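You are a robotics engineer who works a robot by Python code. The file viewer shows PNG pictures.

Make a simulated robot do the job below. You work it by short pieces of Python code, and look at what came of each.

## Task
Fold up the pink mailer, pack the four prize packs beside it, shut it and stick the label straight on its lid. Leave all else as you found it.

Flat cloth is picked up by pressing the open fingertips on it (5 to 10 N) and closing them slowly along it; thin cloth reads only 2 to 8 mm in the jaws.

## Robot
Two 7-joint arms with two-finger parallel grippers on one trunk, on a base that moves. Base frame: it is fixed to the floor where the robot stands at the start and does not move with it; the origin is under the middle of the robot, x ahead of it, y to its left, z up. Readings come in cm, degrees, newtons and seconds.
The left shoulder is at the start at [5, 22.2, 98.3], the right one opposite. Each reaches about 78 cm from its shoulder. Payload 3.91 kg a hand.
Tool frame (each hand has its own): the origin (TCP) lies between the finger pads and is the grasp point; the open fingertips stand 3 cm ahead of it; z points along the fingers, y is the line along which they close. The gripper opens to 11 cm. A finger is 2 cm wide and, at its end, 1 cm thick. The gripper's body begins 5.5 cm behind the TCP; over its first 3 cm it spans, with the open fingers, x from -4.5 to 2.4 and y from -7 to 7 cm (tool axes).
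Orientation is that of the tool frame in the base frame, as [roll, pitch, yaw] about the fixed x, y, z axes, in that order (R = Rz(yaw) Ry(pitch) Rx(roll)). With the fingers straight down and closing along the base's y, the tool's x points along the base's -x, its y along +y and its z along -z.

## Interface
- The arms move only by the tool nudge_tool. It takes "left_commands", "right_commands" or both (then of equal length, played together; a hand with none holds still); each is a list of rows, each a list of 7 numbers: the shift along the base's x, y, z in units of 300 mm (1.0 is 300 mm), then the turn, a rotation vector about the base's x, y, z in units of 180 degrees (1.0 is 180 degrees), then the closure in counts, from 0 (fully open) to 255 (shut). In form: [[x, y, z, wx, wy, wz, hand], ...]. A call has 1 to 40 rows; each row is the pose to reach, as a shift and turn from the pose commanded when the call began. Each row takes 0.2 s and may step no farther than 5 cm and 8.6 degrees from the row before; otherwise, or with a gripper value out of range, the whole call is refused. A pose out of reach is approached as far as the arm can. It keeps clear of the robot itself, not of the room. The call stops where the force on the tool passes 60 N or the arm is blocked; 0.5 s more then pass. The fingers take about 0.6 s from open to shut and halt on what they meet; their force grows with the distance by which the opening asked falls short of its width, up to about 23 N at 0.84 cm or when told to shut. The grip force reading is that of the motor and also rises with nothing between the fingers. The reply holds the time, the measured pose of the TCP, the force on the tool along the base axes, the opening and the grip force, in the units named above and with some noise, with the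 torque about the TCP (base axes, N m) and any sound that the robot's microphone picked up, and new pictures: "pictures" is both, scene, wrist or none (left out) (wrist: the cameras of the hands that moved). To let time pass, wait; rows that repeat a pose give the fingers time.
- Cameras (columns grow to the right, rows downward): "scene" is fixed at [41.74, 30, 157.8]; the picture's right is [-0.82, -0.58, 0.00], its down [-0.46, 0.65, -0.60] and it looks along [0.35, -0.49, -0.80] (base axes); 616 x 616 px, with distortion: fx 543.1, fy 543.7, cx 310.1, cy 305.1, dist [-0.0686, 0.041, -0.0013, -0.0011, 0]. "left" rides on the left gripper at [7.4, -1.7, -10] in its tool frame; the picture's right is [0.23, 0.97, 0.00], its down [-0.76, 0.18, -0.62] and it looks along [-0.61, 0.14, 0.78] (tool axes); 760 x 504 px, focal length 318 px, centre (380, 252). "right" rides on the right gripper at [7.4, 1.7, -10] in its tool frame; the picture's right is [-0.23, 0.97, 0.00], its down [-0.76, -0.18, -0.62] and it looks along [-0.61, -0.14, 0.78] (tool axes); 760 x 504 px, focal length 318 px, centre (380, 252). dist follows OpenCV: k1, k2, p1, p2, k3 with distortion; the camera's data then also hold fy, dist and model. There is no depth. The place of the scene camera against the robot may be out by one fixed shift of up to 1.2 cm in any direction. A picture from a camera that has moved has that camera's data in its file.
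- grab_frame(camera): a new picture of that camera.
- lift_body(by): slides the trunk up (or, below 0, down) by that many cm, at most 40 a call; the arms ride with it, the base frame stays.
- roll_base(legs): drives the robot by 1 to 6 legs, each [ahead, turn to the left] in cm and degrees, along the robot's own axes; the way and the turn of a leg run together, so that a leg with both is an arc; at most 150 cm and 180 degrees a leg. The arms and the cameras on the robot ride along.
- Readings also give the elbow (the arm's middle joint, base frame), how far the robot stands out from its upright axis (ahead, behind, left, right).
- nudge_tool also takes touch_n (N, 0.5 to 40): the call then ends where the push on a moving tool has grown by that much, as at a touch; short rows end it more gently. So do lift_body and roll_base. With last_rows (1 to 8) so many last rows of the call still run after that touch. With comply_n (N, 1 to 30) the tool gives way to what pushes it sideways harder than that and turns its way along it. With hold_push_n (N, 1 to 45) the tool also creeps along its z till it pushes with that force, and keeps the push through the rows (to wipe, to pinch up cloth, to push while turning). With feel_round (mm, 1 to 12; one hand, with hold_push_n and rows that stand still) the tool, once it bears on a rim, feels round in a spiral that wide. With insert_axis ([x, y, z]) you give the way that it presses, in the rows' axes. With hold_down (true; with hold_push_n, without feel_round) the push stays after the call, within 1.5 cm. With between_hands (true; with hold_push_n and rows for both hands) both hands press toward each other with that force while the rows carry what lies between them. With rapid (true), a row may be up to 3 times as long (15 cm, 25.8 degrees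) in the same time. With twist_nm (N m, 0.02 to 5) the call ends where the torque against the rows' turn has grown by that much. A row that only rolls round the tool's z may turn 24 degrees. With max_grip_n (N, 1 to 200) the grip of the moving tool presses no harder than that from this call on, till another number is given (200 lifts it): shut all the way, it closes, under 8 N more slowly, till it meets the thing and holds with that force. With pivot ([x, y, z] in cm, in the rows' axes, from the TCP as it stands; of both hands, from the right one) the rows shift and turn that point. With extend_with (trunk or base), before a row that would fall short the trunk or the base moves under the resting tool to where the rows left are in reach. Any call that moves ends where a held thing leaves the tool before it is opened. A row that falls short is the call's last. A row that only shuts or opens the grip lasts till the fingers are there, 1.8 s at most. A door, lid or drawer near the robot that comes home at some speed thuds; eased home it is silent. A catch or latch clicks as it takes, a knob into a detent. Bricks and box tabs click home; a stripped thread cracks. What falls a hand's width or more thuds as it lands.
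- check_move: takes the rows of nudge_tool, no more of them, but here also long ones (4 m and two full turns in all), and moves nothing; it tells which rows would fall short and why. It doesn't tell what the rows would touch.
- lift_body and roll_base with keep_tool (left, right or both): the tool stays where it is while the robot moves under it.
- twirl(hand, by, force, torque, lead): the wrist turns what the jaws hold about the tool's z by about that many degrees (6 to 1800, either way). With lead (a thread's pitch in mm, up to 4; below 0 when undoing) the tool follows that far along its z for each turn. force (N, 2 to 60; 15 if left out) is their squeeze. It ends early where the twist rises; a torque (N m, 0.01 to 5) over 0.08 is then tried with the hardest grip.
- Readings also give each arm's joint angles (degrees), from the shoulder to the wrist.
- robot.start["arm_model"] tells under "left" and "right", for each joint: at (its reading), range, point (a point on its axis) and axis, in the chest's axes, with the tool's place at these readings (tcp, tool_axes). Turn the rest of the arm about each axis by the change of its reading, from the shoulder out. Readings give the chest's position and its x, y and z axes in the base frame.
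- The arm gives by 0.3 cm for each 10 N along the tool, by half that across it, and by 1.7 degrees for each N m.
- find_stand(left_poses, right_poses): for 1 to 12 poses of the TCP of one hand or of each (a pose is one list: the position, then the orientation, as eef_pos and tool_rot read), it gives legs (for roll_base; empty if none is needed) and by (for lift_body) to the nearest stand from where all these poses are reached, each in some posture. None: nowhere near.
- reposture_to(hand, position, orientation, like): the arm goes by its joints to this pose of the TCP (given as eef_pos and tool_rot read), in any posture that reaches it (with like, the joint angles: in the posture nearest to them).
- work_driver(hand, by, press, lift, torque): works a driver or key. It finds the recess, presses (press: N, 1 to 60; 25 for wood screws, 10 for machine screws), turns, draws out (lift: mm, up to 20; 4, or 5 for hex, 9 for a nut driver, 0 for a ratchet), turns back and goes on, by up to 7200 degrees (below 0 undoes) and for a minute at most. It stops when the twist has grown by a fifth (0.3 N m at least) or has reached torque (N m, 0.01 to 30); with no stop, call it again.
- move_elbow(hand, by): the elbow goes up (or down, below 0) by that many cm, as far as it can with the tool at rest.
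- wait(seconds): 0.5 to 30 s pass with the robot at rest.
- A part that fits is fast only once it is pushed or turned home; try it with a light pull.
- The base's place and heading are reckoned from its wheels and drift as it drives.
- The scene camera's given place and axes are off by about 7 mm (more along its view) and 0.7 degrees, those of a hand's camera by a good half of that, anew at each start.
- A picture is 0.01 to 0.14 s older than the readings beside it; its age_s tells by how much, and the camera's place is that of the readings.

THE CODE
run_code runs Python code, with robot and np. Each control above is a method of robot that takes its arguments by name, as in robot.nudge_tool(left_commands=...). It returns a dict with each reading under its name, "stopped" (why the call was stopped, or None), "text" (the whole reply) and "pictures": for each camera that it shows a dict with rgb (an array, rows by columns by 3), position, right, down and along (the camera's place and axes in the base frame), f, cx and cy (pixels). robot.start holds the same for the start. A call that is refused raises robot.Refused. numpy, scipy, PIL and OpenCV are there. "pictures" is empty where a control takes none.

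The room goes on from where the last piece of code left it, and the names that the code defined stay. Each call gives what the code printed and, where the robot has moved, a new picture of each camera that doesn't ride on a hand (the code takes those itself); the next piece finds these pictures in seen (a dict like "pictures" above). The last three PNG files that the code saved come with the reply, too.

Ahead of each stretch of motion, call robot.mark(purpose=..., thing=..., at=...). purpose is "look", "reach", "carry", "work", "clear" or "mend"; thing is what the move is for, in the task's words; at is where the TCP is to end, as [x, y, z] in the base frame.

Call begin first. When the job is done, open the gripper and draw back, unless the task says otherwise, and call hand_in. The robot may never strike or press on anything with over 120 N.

Request:
begin()

```text
The code runs in /workdir/runs/start0.
t: 0.0
left_eef_pos: [45.05, 11.69, 96.78]
left_tool_rot: [-179.9, 0.0, 180.0]
left_wrist_force: [0.3, -0.8, -0.1]
left_ft_torque: [-0.01, -0.01, 0.01]
left_opening: 11.01
left_gripper_force: 0.1
left_joint angles: [99.0, 27.2, -69.0, 87.9, 97.8, -115.2, 63.9]
left_elbow: [31.64, 34.18, 103.39]
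right_eef_pos: [34.02, -21.81, 90.13]
right_tool_rot: [-180.0, 0.0, 180.0]
right_wrist_force: [0.1, 0.0, 0.0]
right_ft_torque: [0.03, -0.01, 0.01]
right_opening: 11.0
right_gripper_force: 0.0
right_joint angles: [81.1, 54.9, -55.6, 124.3, -78.4, 115.2, -109.5]
right_elbow: [23.31, -45.61, 96.64]
trunk travel left (down, up): [-22.5, 25.7]
robot x, y, heading: [-0.14, -0.37, -0.1]
stands out: [49.6, 29.3, 41.2, 52.5]
chest position: [0.04, 0.09, 98.31]
chest axes: [[1.0, 0.0, 0.0], [0.0, 1.0, 0.0], [0.0, 0.0, 1.0]]
at 0 s; pictures: scene
```

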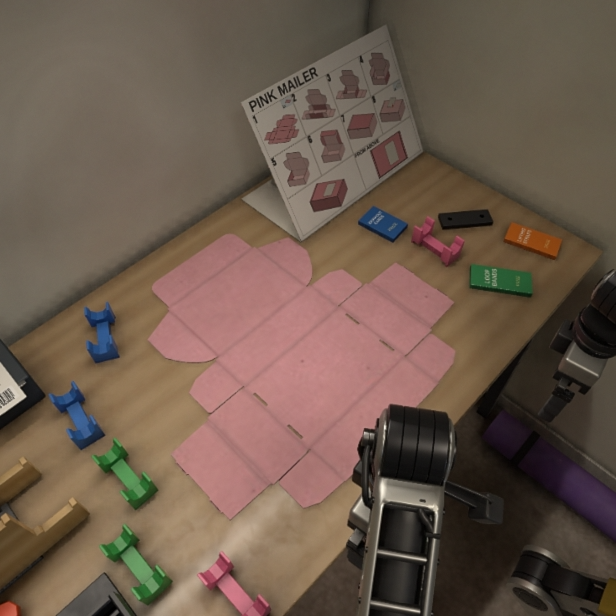

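```python
from PIL import Image
import cv2, json
print(robot.start.keys())
for k,v in robot.start.items():
    if k not in ('pictures',): print(k, v)
def save(p,name,scale=1):
    im=Image.fromarray(p['rgb'])
    if scale!=1: im=im.resize((int(im.width*scale),int(im.height*scale)),Image.LANCZOS)
    im.save(name)
P={}
for c in ['scene','left','right']:
    r=robot.grab_frame(camera=c)
    print(r.keys())
    P[c]=r['pictures'][c]
    print({k:v for k,v in P[c].items() if k!='rgb'})
    save(P[c],f'{c}0.png',2)
```

```text
dict_keys(['stopped', 'text', 't', 'left_eef_pos', 'left_tool_rot', 'left_wrist_force', 'left_ft_torque', 'left_opening', 'left_gripper_force', 'left_joint angles', 'left_elbow', 'right_eef_pos', 'right_tool_rot', 'right_wrist_force', 'right_ft_torque', 'right_opening', 'right_gripper_force', 'right_joint angles', 'right_elbow', 'trunk travel left (down, up)', 'robot x, y, heading', 'stands out', 'chest position', 'chest axes', 'pictures', 'arm_model'])
stopped None
text t: 0.0
left_eef_pos: [45.05, 11.69, 96.78]
left_tool_rot: [-179.9, 0.0, 180.0]
left_wrist_force: [0.3, -0.8, -0.1]
left_ft_torque: [-0.01, -0.01, 0.01]
left_opening: 11.01
left_gripper_force: 0.1
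left_joint angles: [99.0, 27.2, -69.0, 87.9, 97.8, -115.2, 63.9]
left_elbow: [31.64, 34.18, 103.39]
right_eef_pos: [34.02, -21.81, 90.13]
right_tool_rot: [-180.0, 0.0, 180.0]
right_wrist_force: [0.1, 0.0, 0.0]
right_ft_torque: [0.03, -0.01, 0.01]
right_opening: 11.0
right_gripper_force: 0.0
right_joint angles: [81.1, 54.9, -55.6, 124.3, -78.4, 115.2, -109.5]
right_elbow: [23.31, -45.61, 96.64]
trunk travel left (down, up): [-22.5, 25.7]
robot x, y, heading: [-0.14, -0.37, -0.1]
stands out: [49.6, 29.3, 41.2, 52.5]
chest position: [0.04, 0.09, 98.31]
chest axes: [[1.0, 0.0, 0.0], [0.0, 1.0, 0.0], [0.0, 0.0, 1.0]]
t 0.0
left_eef_pos [45.05, 11.69, 96.78]
left_tool_rot [-179.9, 0.0, 180.0]
left_wrist_force [0.3, -0.8, -0.1]
left_ft_torque [-0.01, -0.01, 0.01]
left_opening 11.01
left_gripper_force 0.1
left_joint angles [99.0, 27.2, -69.0, 87.9, 97.8, -115.2, 63.9]
left_elbow [31.64, 34.18, 103.39]
right_eef_pos [34.02, -21.81, 90.13]
right_tool_rot [-180.0, 0.0, 180.0]
right_wrist_force [0.1, 0.0, 0.0]
right_ft_torque [0.03, -0.01, 0.01]
right_opening 11.0
right_gripper_force 0.0
right_joint angles [81.1, 54.9, -55.6, 124.3, -78.4, 115.2, -109.5]
right_elbow [23.31, -45.61, 96.64]
trunk travel left (down, up) [-22.5, 25.7]
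robot x, y, heading [-0.14, -0.37, -0.1]
stands out [49.6, 29.3, 41.2, 52.5]
chest position [0.04, 0.09, 98.31]
chest axes [[1.0, 0.0, 0.0], [0.0, 1.0, 0.0], [0.0, 0.0, 1.0]]
arm_model {'left': {'at': [98.96, 27.2, -69.0, 87.89, 97.81, -115.17, 63.94], 'range': [[-66.0, 170.0], [-23.0, 147.0], [-147.0, 147.0], [2.0, 144.0], [-164.0, 164.0], [-115.0, 115.0], [-172.0, 172.0]], 'point': [[5.0, 15.78, 0.0], [5.0, 22.22, 0.0], [12.84, 26.3, 1.24], [31.88, 34.17, 4.96], [37.27, 27.65, 9.13], [45.06, 11.73, 17.46], [45.06, 11.73, 11.96]], 'axis': [[0.0, -1.0, 0.0], [-0.1557, 0.0, 0.9878], [-0.8786, -0.4571, -0.1385], [0.3072, -0.3187, -0.8967], [-0.3978, 0.813, -0.4252], [-0.8983, -0.4395, 0.0001], [0.0001, 0.0, 1.0]], 'slides': [False, False, False, False, False, False, False], 'tcp': [45.06, 11.73, -1.54], 'tool_axes': [[-1.0, -0.0001, 0.0001], [-0.0001, 1.0, 0.0], [-0.0001, 0.0, -1.0]]}, 'right': {'at': [81.1, 54.88, -55.58, 124.33, -78.37, 115.16, -109.51], 'range': [[-66.0, 170.0], [-23.0, 147.0], [-147.0, 147.0], [2.0, 144.0], [-164.0, 164.0], [-115.0, 115.0], [-172.0, 172.0]], 'point': [[5.0, -15.78, 0.0], [5.0, -22.22, 0.0], [10.07, -29.53, -0.8], [23.42, -45.62, -1.74], [28.0, -38.57, 2.54], [33.91, -21.86, 10.87], [33.91, -21.86, 5.37]], 'axis': [[0.0, -1.0, 0.0], [-0.1548, 0.0, -0.9879], [0.5684, -0.8179, -0.089], [-0.3291, -0.3252, 0.8865], [0.3021, 0.8532, 0.4252], [-0.9427, 0.3338, -0.0001], [0.0, -0.0001, -1.0]], 'slides': [False, False, False, False, False, False, False], 'tcp': [33.91, -21.86, -8.13], 'tool_axes': [[-1.0, -0.0002, 0.0], [-0.0002, 1.0, -0.0001], [0.0, -0.0001, -1.0]]}}
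dict_keys(['stopped', 'text', 'taken', 'pictures'])
{'position': array([ 41.74,  30.  , 157.8 ]), 'right': array([-0.8167, -0.5771,  0.    ]), 'down': array([-0.4597,  0.6506, -0.6046]), 'along': array([ 0.3489, -0.4937, -0.7966]), 'f': 543.1, 'cx': 310.1, 'cy': 305.1, 'fy': 543.7, 'dist': array([-0.0686,  0.041 , -0.0013, -0.0011,  0.    ]), 'model': 'radial', 'age_s': 0.065}
dict_keys(['stopped', 'text', 'taken', 'pictures'])
{'position': array([ 37.94,   9.99, 106.73]), 'right': array([-0.2276,  0.9738, -0.0014]), 'down': array([0.7608, 0.1786, 0.6239]), 'along': array([ 0.6078,  0.141 , -0.7815]), 'f': 317.9, 'cx': 380.0, 'cy': 252.0, 'age_s': 0.022}
dict_keys(['stopped', 'text', 'taken', 'pictures'])
{'position': array([ 26.74, -20.2 , 100.05]), 'right': array([2.260e-01, 9.741e-01, 2.000e-04]), 'down': array([ 0.7606, -0.1766,  0.6246]), 'along': array([ 0.6086, -0.1409, -0.7808]), 'f': 317.9, 'cx': 380.0, 'cy': 252.0, 'age_s': 0.026}
at 0 s; pictures: scene0.png, left0.png, right0.png
```

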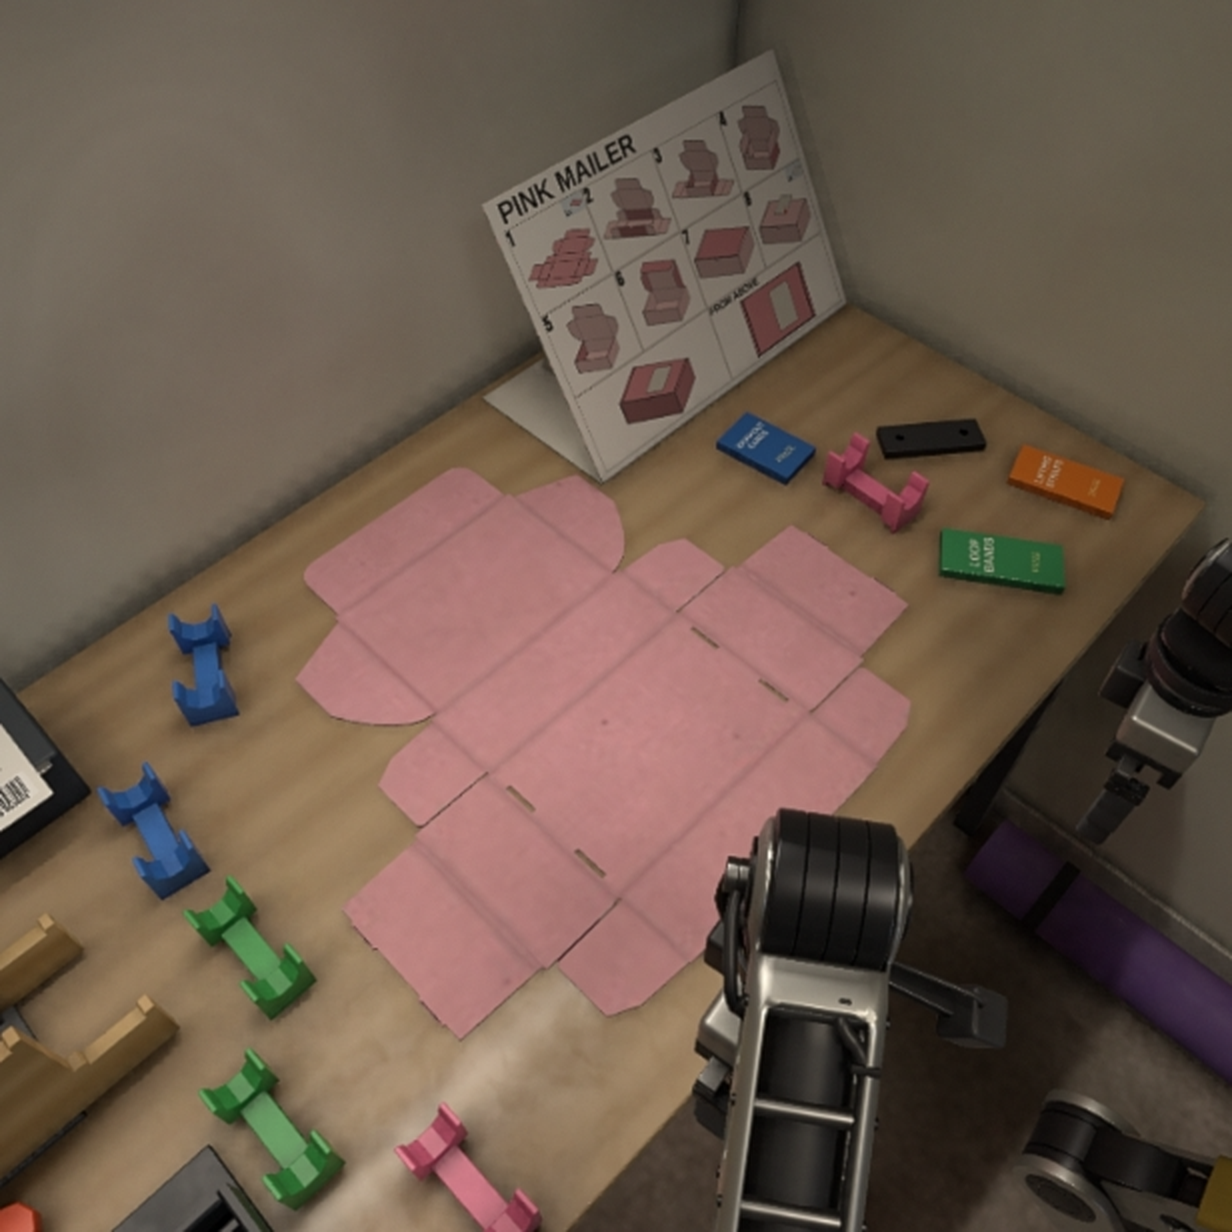

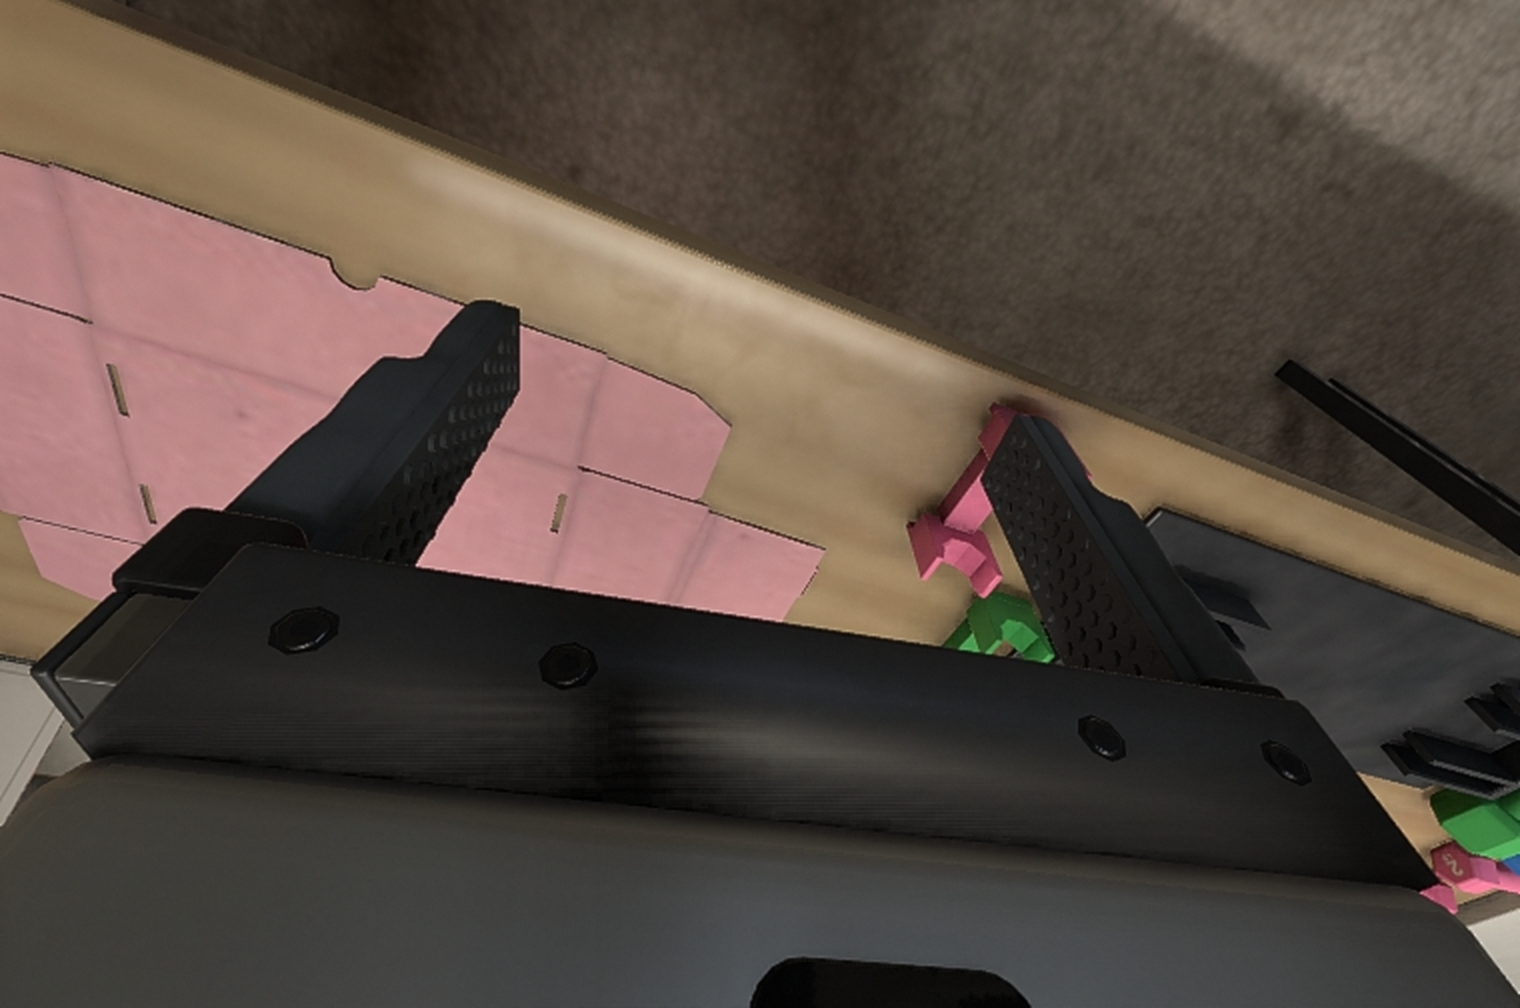

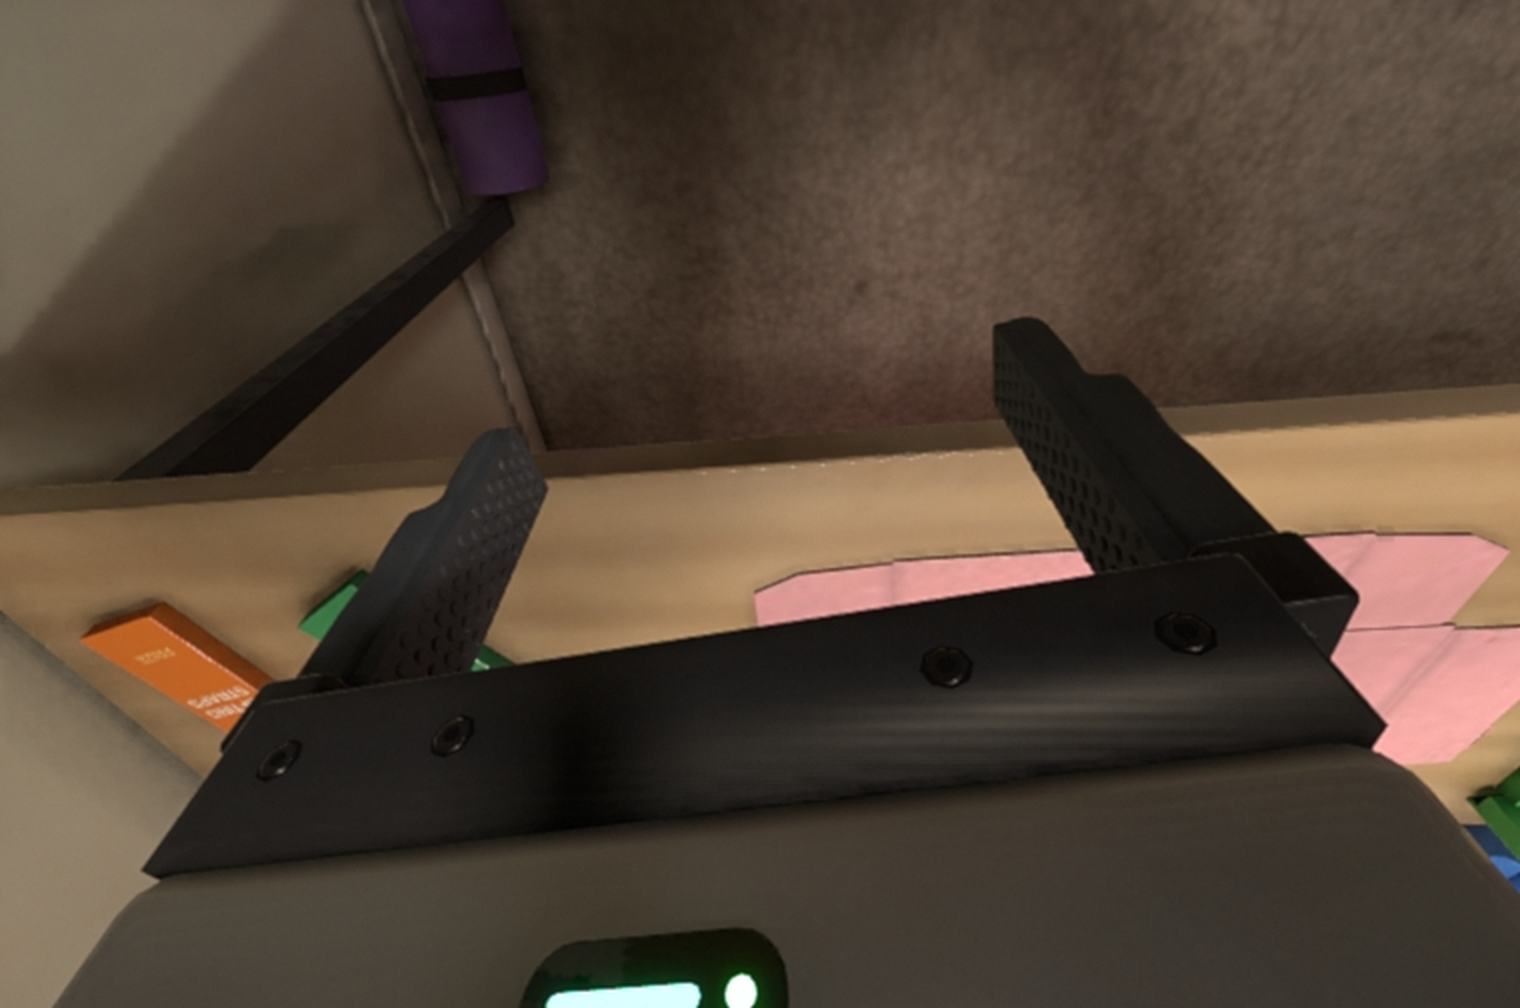

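```python
def avg(cam,n=8):
    ims=[]
    for i in range(n):
        p=robot.grab_frame(camera=cam)['pictures'][cam]
        ims.append(p['rgb'].astype(float))
    q=dict(p); q['rgb']=np.clip(np.mean(ims,0),0,255).astype(np.uint8)
    return q
S0=avg('scene',12)
def crop(p,box,scale,name,gain=1.0):
    a=np.clip(p['rgb'].astype(float)*gain,0,255).astype(np.uint8)
    im=Image.fromarray(a).crop(box)
    im=im.resize((int(im.width*scale),int(im.height*scale)),Image.BICUBIC); im.save(name)
crop(S0,(235,20,435,245),6,'card.png',1.6)
src=np.float32([[242,102],[386,25],[423,150],[302,240]])
dst=np.float32([[0,0],[1400,0],[1400,1000],[0,1000]])
Hm=cv2.getPerspectiveTransform(src,dst)
w=cv2.warpPerspective(np.clip(S0['rgb']*1.7,0,255).astype(np.uint8),Hm,(1400,1000),flags=cv2.INTER_CUBIC)
Image.fromarray(w).save('cardw.png')
crop(S0,(340,180,600,320),5,'packs.png',1.4)
```

```text
at 0 s; pictures: card.png, cardw.png, packs.png
```

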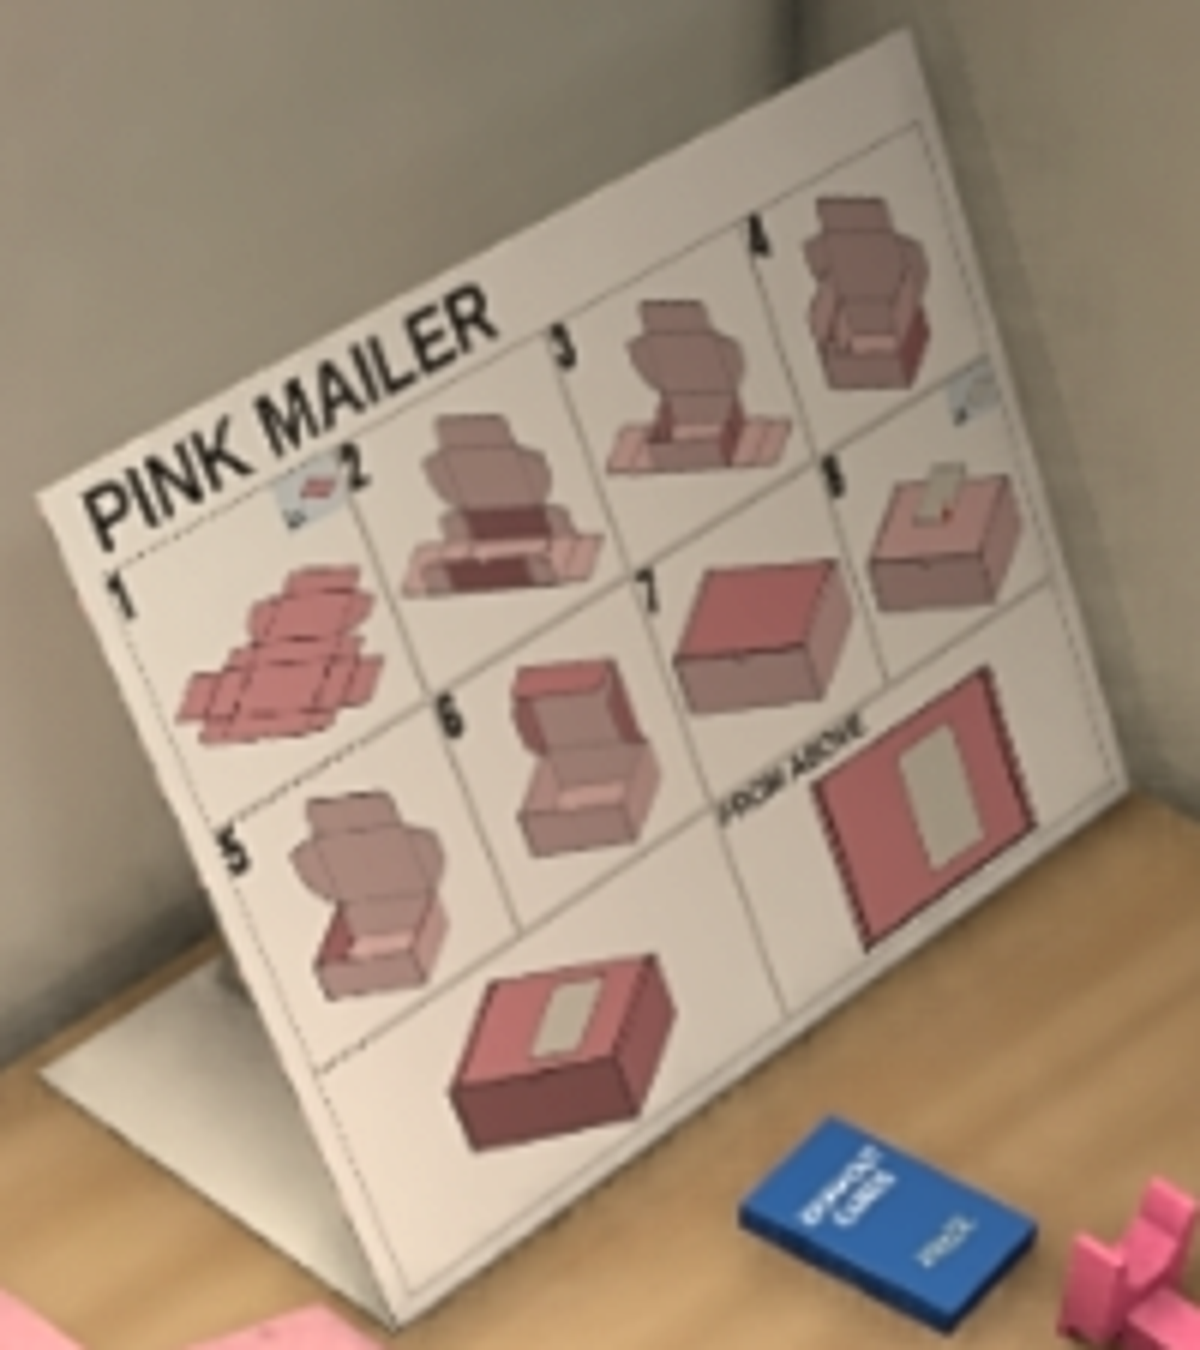

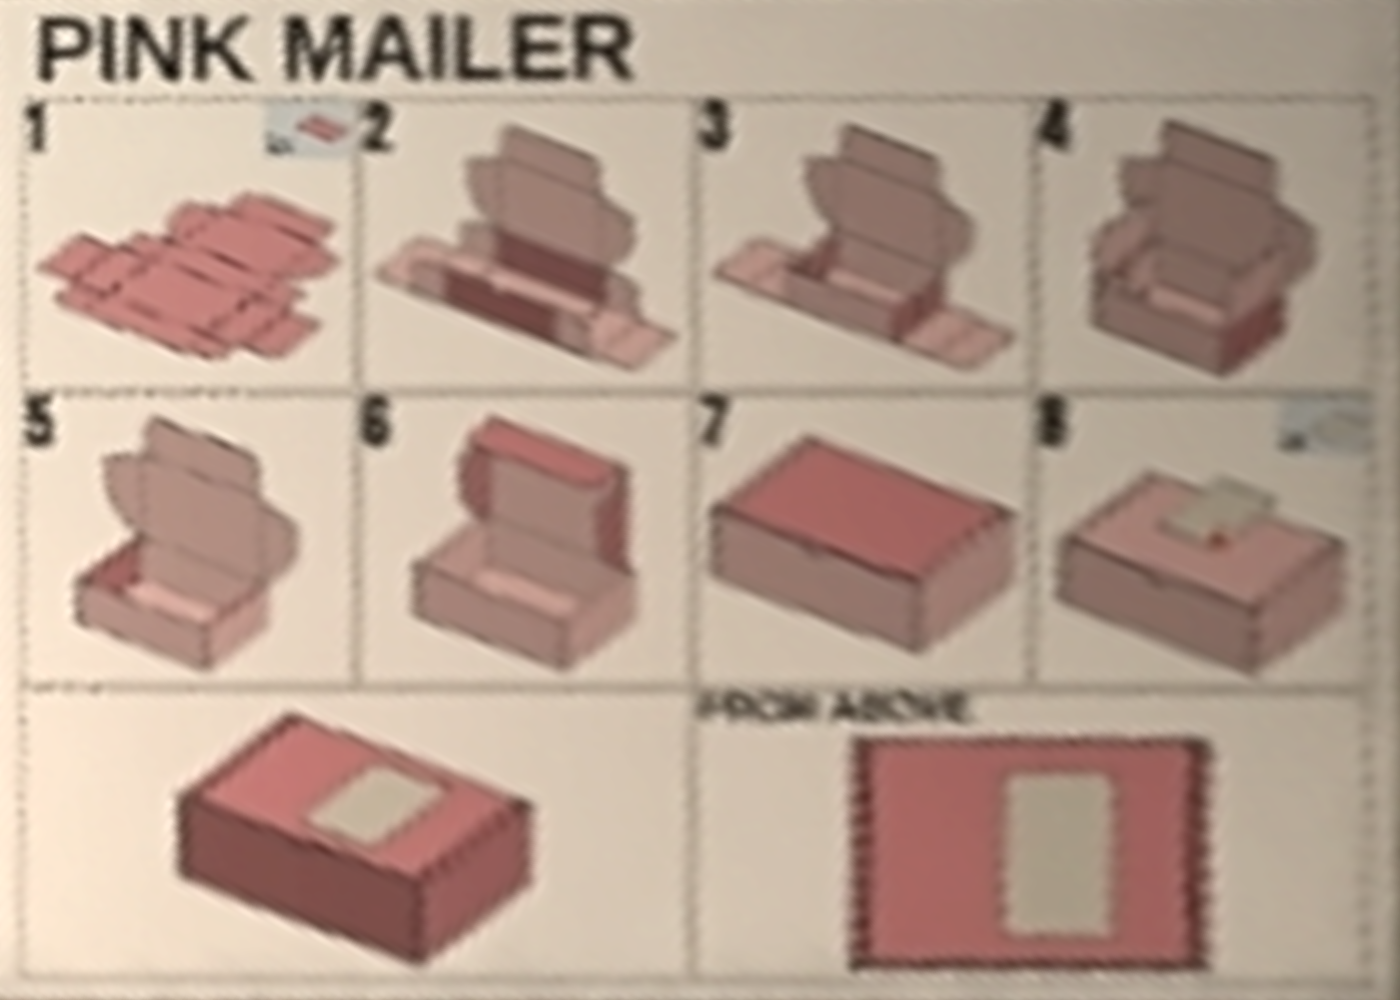

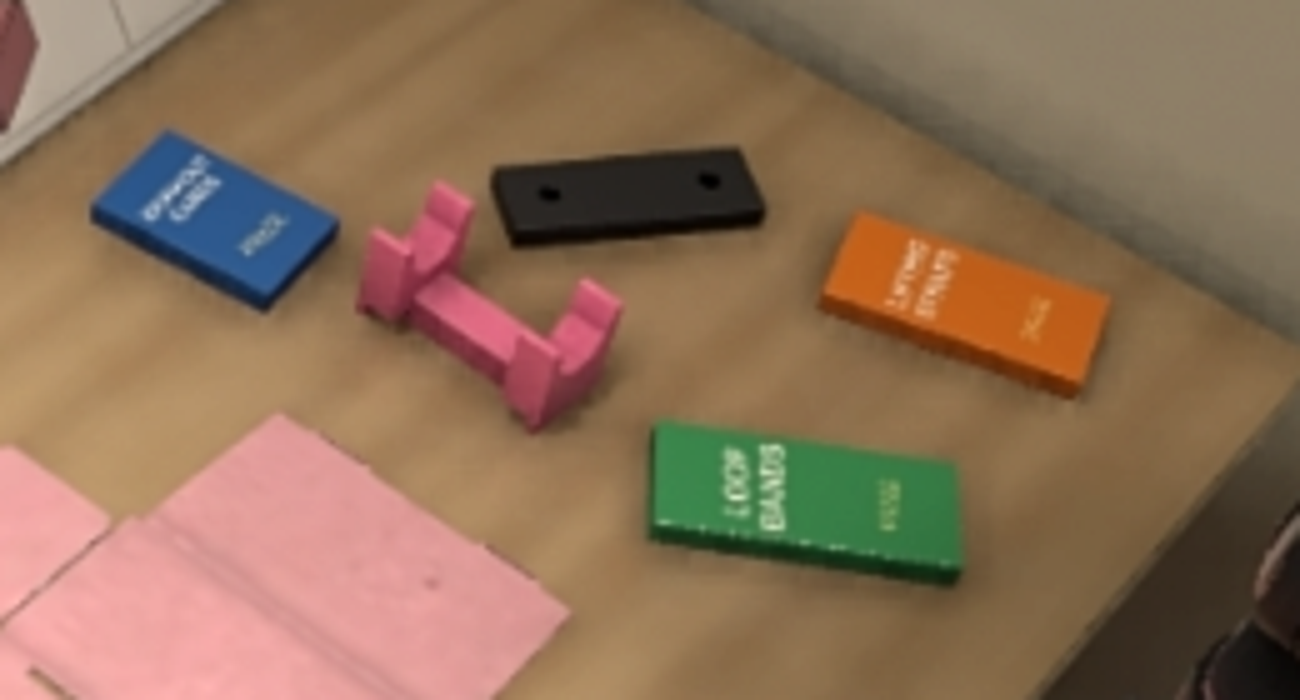

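```python
from scipy.spatial.transform import Rotation as Rot
from scipy.optimize import least_squares
def camR(p): return np.array([p['right'],p['down'],p['along']],float)
def ray(p,u,v):
    if 'dist' in p and p.get('dist') is not None:
        K=np.array([[p['f'],0,p['cx']],[0,p.get('fy',p['f']),p['cy']],[0,0,1]])
        x,y=cv2.undistortPoints(np.array([[[u,v]]],float),K,np.array(p['dist'],float))[0,0]
    else:
        x,y=(u-p['cx'])/p['f'],(v-p['cy'])/p['f']
    d=np.array([x,y,1.0])@camR(p)
    return np.array(p['position'],float),d/np.linalg.norm(d)
def onz(p,u,v,z):
    o,d=ray(p,u,v); return o+d*(z-o[2])/d[2]
def proj(p,X):
    X=np.atleast_2d(np.array(X,float)); c=(X-p['position'])@camR(p).T
    x=c[:,0]/c[:,2]; y=c[:,1]/c[:,2]
    if 'dist' in p and p.get('dist') is not None:
        k1,k2,p1,p2,k3=p['dist']; r2=x*x+y*y; f=1+k1*r2+k2*r2**2+k3*r2**3
        x,y=x*f+2*p1*x*y+p2*(r2+2*x*x), y*f+p1*(r2+2*y*y)+2*p2*x*y
    uv=np.stack([x*p['f']+p['cx'],y*p.get('fy',p['f'])+p['cy']],1)
    uv[c[:,2]<=0]=-1e4
    return uv
def tri(obs):
    A=np.zeros((3,3));b=np.zeros(3)
    for p,u,v in obs:
        o,d=ray(p,u,v); M=np.eye(3)-np.outer(d,d); A+=M; b+=M@o
    X=np.linalg.solve(A,b)
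    return X,[round(float(np.linalg.norm(np.cross(X-ray(p,u,v)[0],ray(p,u,v)[1]))),2) for p,u,v in obs]
L0=avg('left',6);R0=avg('right',6)
print(tri([(S0,610/2,1016/2),(L0,731/2,427/2)]))
print(tri([(S0,461/2,1038/2),(L0,825/2,548/2)]))
print(tri([(S0,617/2,901/2),(L0,580/2,467/2)]))
print(tri([(S0,811/2,712/2),(L0,92/2,322/2)]))
print(tri([(S0,773/2,689/2),(L0,118/2,390/2)]))
print(tri([(S0,705/2,637/2),(L0,148/2,504/2)]))
print(tri([(S0,610/2,1016/2),(R0,1508/2,549/2)]))
print(tri([(L0,731/2,427/2),(R0,1508/2,549/2)]))
print(tri([(S0,908/2,700/2),(R0,755/2,591/2)]))
def ortho(p,z,xr,yr,res,name=None,gain=1.0,grid=5):
    # top of picture = +x, left = +y
    xs=np.arange(xr[1],xr[0],-1/res); ys=np.arange(yr[1],yr[0],-1/res)
    X,Y=np.meshgrid(xs,ys,indexing='ij')
    uv=proj(p,np.stack([X.ravel(),Y.ravel(),np.full(X.size,z)],1)).astype(np.float32)
    im=cv2.remap(p['rgb'],uv[:,0].reshape(X.shape),uv[:,1].reshape(X.shape),cv2.INTER_CUBIC)
    im=np.clip(im*gain,0,255).astype(np.uint8).copy()
    if grid:
        for x in range(int(np.ceil(xr[0]/grid)*grid),int(xr[1])+1,grid):
            r=int((xr[1]-x)*res); cv2.line(im,(0,r),(12,r),(255,255,0),1); cv2.putText(im,str(x),(14,r+4),0,0.4,(255,255,0),1)
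            for y in range(int(np.ceil(yr[0]/grid)*grid),int(yr[1])+1,grid):
                c=int((yr[1]-y)*res); cv2.circle(im,(c,r),1,(0,255,255),-1)
        for y in range(int(np.ceil(yr[0]/grid)*grid),int(yr[1])+1,grid):
            c=int((yr[1]-y)*res); cv2.line(im,(c,0),(c,12),(255,255,0),1); cv2.putText(im,str(y),(c-8,24),0,0.4,(255,255,0),1)
    if name: Image.fromarray(im).save(name)
    return im
```

```text
(array([55.38476272, 11.90477362, 79.12852485]), [0.67, 0.67])
(array([63.15703638, 19.2057948 , 78.30079815]), [0.81, 0.81])
(array([60.49045045,  4.23268912, 77.83009952]), [0.65, 0.65])
(array([ 57.47754512, -20.12602155,  76.61064824]), [0.72, 0.72])
(array([ 61.34030727, -20.17002992,  76.77695923]), [0.7, 0.7])
(array([ 69.13578171, -21.02449883,  77.2819845 ]), [0.79, 0.79])
(array([56.05839204, 10.92288451, 76.9402383 ]), [0.16, 0.16])
(array([57.2193999 , 12.63539377, 75.66199612]), [0.2, 0.2])
(array([ 50.45512662, -26.16609527,  77.14182522]), [0.31, 0.31])
at 0 s; pictures: none, as the robot has not moved
```

```python
ortho(S0,76,(35,115),(-75,60),11,'o_s.png',1.2)
ortho(L0,76,(35,115),(-75,100),8,'o_l.png',1.0)
ortho(R0,76,(35,115),(-75,60),11,'o_r.png',1.0);
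```

```text
at 0 s; pictures: o_s.png, o_l.png, o_r.png
```

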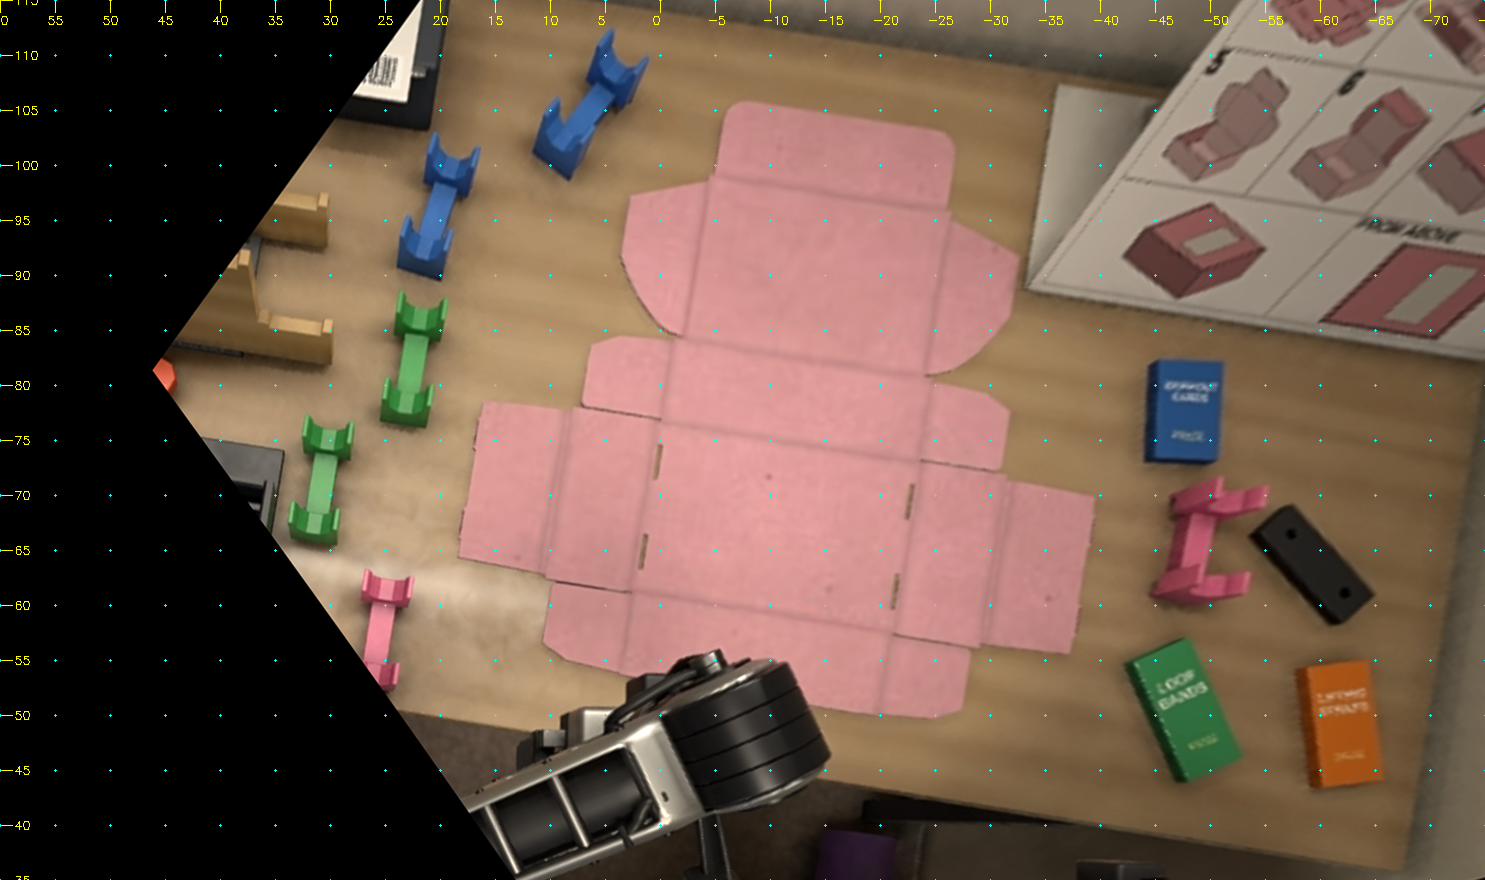

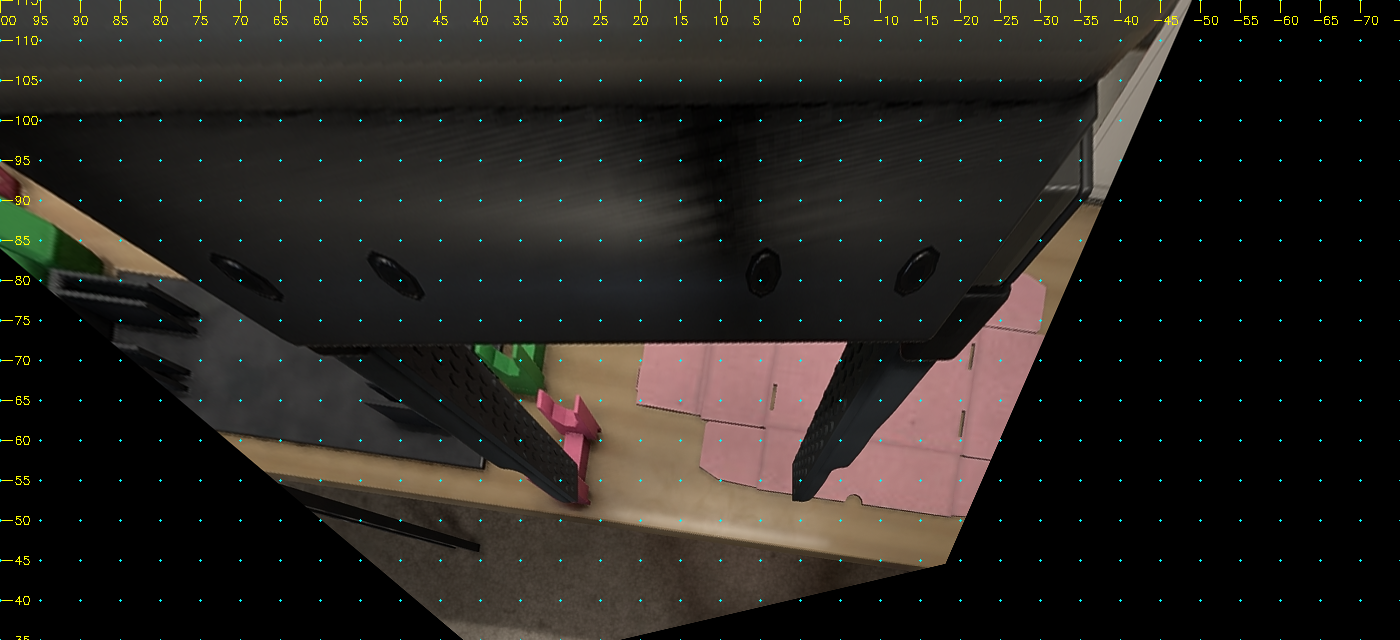

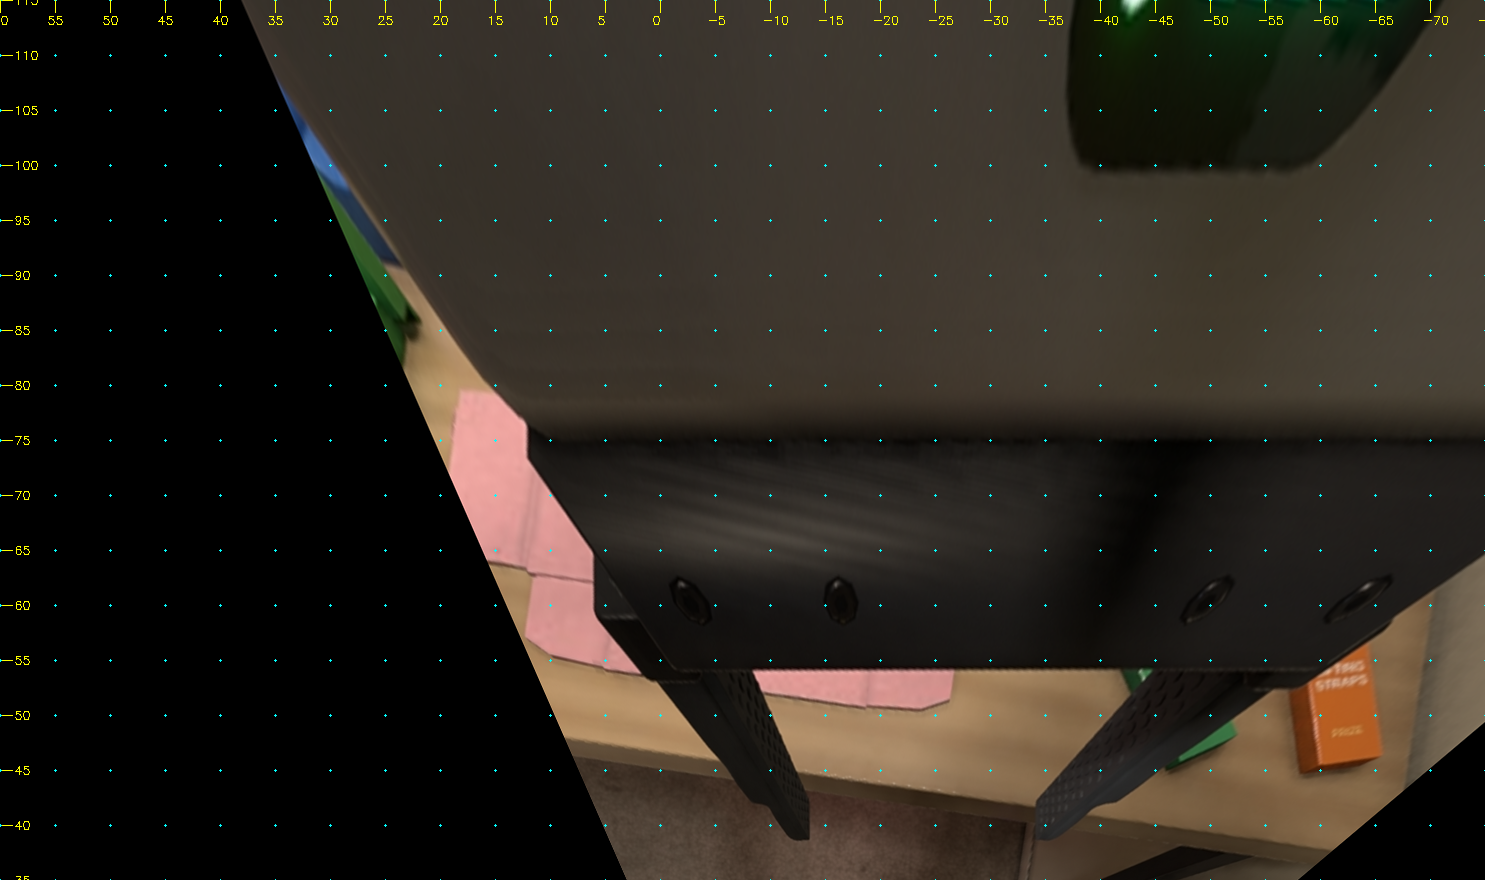

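```python
print(proj(S0,[[5,-22.2,98.3],[5,0,98.3],[23.3,-45.6,96.6],[15,0,76],[20,0,76],[25,0,20],[25,-25,15],[30,0,0],[37.94,9.99,106.73]]))
print('mat',onz(S0,490,430,7),onz(S0,616,510,7),'leg',onz(S0,483,412,0), onz(R0,250,108,0))
print('wheel?',onz(S0,535,580,10),onz(S0,535,580,20),onz(S0,610,595,25))
crop(S0,(470,480,616,616),6,'a.png',2.0)
crop(S0,(0,300,120,616),4,'b.png',1.3)
for x in [30,25,20,15,10]:
    r=robot.check_move(right_commands=[[(x-34)/30,(0+21.8)/30,(72-90.1)/30,0,0,0,255]])
    print(x,r['text'])
```

```text
[[834.8476503  469.66930855]
 [818.81373162 663.59129538]
 [699.29731262 280.08391061]
 [601.59061146 619.82143427]
 [565.62903636 596.37964103]
 [448.14753838 624.26142928]
 [489.10512122 534.97846069]
 [414.53631142 621.44885427]
 [468.95705311 517.92959544]]
mat [ 36.60566863 -56.2172589    7.        ] [ -2.42745483 -54.19599937   7.        ] leg [ 40.82529642 -64.67362805   0.        ] [ 42.88349216 -63.39169339   0.        ]
wheel? [ 10.19997617 -23.41797784  10.        ] [ 12.3339426  -19.80377095  20.        ] [ -1.69723994 -24.61999273  25.        ]
30 every row is in reach
25 every row is in reach
20 every row is in reach
15 right hand would fall short: row 1 (row 1: the arm would meet the robot's body; short by 3.6 cm and 0.0 degrees; no clear posture reaches the last pose from here; it does with the base -10.0 cm ahead and 0.0 to the left; it does with the tool turned by [-11.0, 11.0, 0.0] degrees about the base axes; with extend_with the robot looks for a place from which the rows are in reach)
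10 right hand would fall short: row 1 (row 1: joint 4 at its end (1 is at the shoulder); short by 22.6 cm and 0.0 degrees; no clear posture reaches the last pose from here; it does with the base -10.0 cm ahead and 0.0 to the left; with extend_with the robot looks for a place from which the rows are in reach)
at 0 s; pictures: scene, a.png, b.png
```

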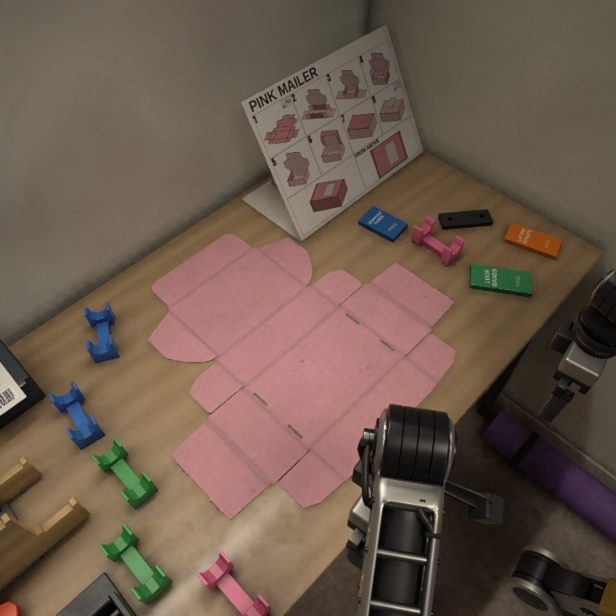

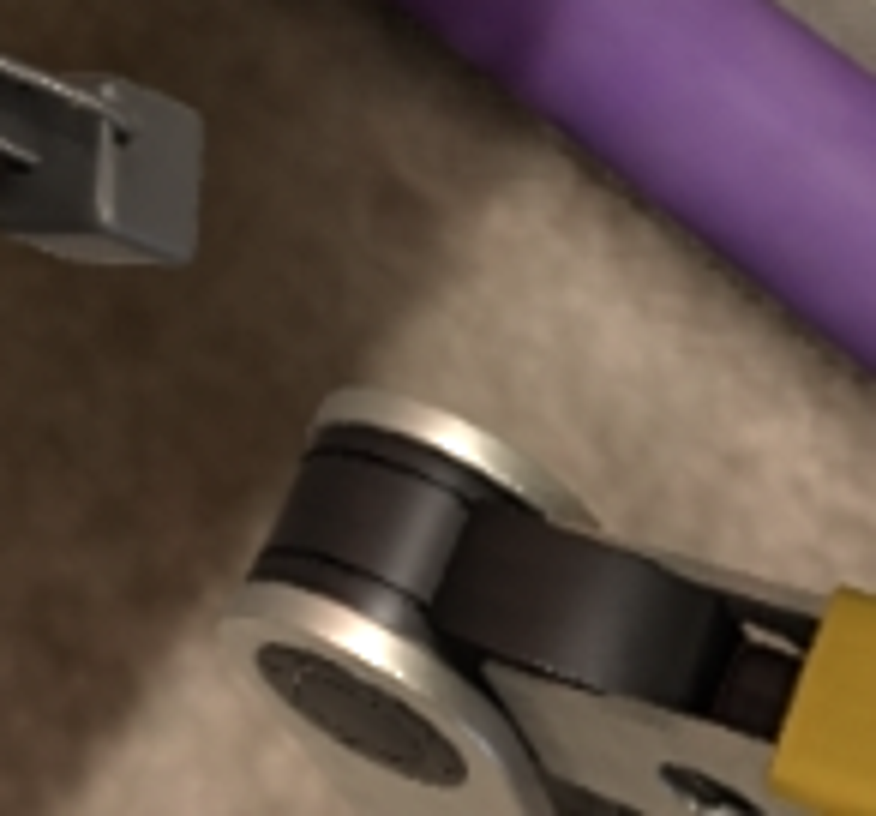

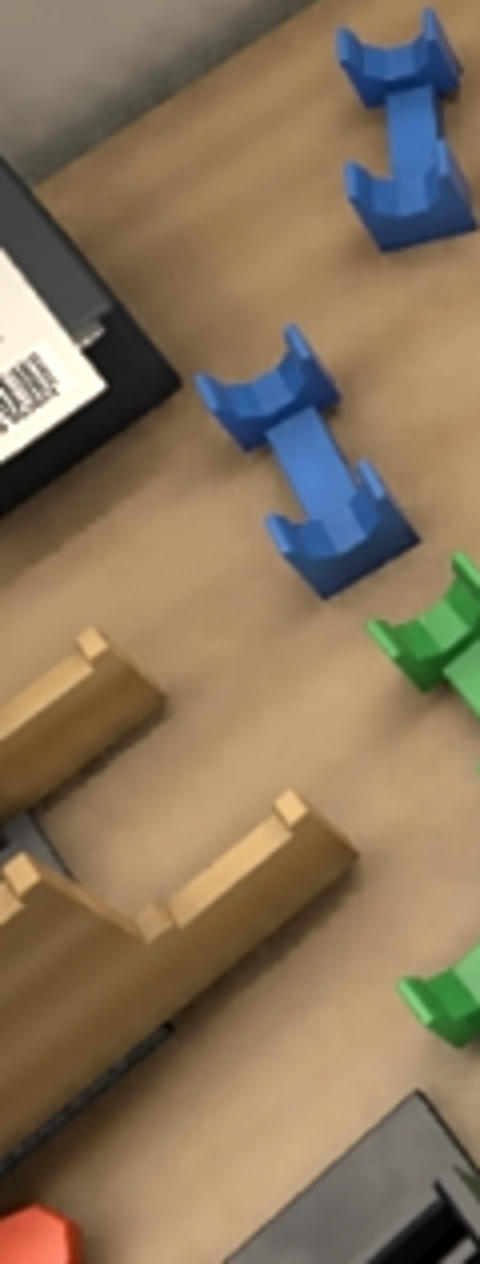

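```python
crop(L0,(150,130,300,290),7,'a.png',2.6)
crop(L0,(470,185,620,345),7,'b.png',2.6)
# finger tip in tool frame from left cam: intersect with pad plane y=+-5.5
def toolT(r,h):
    return np.array(r[h+'_eef_pos'],float), Rot.from_euler('xyz',r[h+'_tool_rot'],degrees=True).as_matrix()
p0,R_=toolT(robot.start,'left')
def toolplane(p,u,v,p0,R_,axis,val):
    o,d=ray(p,u,v); o=R_.T@(o-p0); d=R_.T@d
    return o+d*(val-o[axis])/d[axis]
for u,v in [(259.5,154),(260,194),(249,152),(208,283),(170,275)]:
    print(toolplane(L0,u,v,p0,R_,1,-5.5).round(2))
for u,v in [(509,206),(491,243),(530,328),(590,337)]:
    print(toolplane(L0,u,v,p0,R_,1,5.5).round(2))
ortho(L0,76,(42,82),(-35,25),24,'c.png',1.0);
```

```text
[ 0.93 -5.5   3.14]
[-1.04 -5.5   3.2 ]
[ 1.55 -5.5   1.8 ]
[-1.18 -5.5  -2.52]
[ 0.81 -5.5  -4.24]
[1.39 5.5  2.34]
[-0.55  5.5   2.13]
[-0.53  5.5  -2.87]
[ 1.38  5.5  -4.63]
at 0 s; pictures: a.png, b.png, c.png
```

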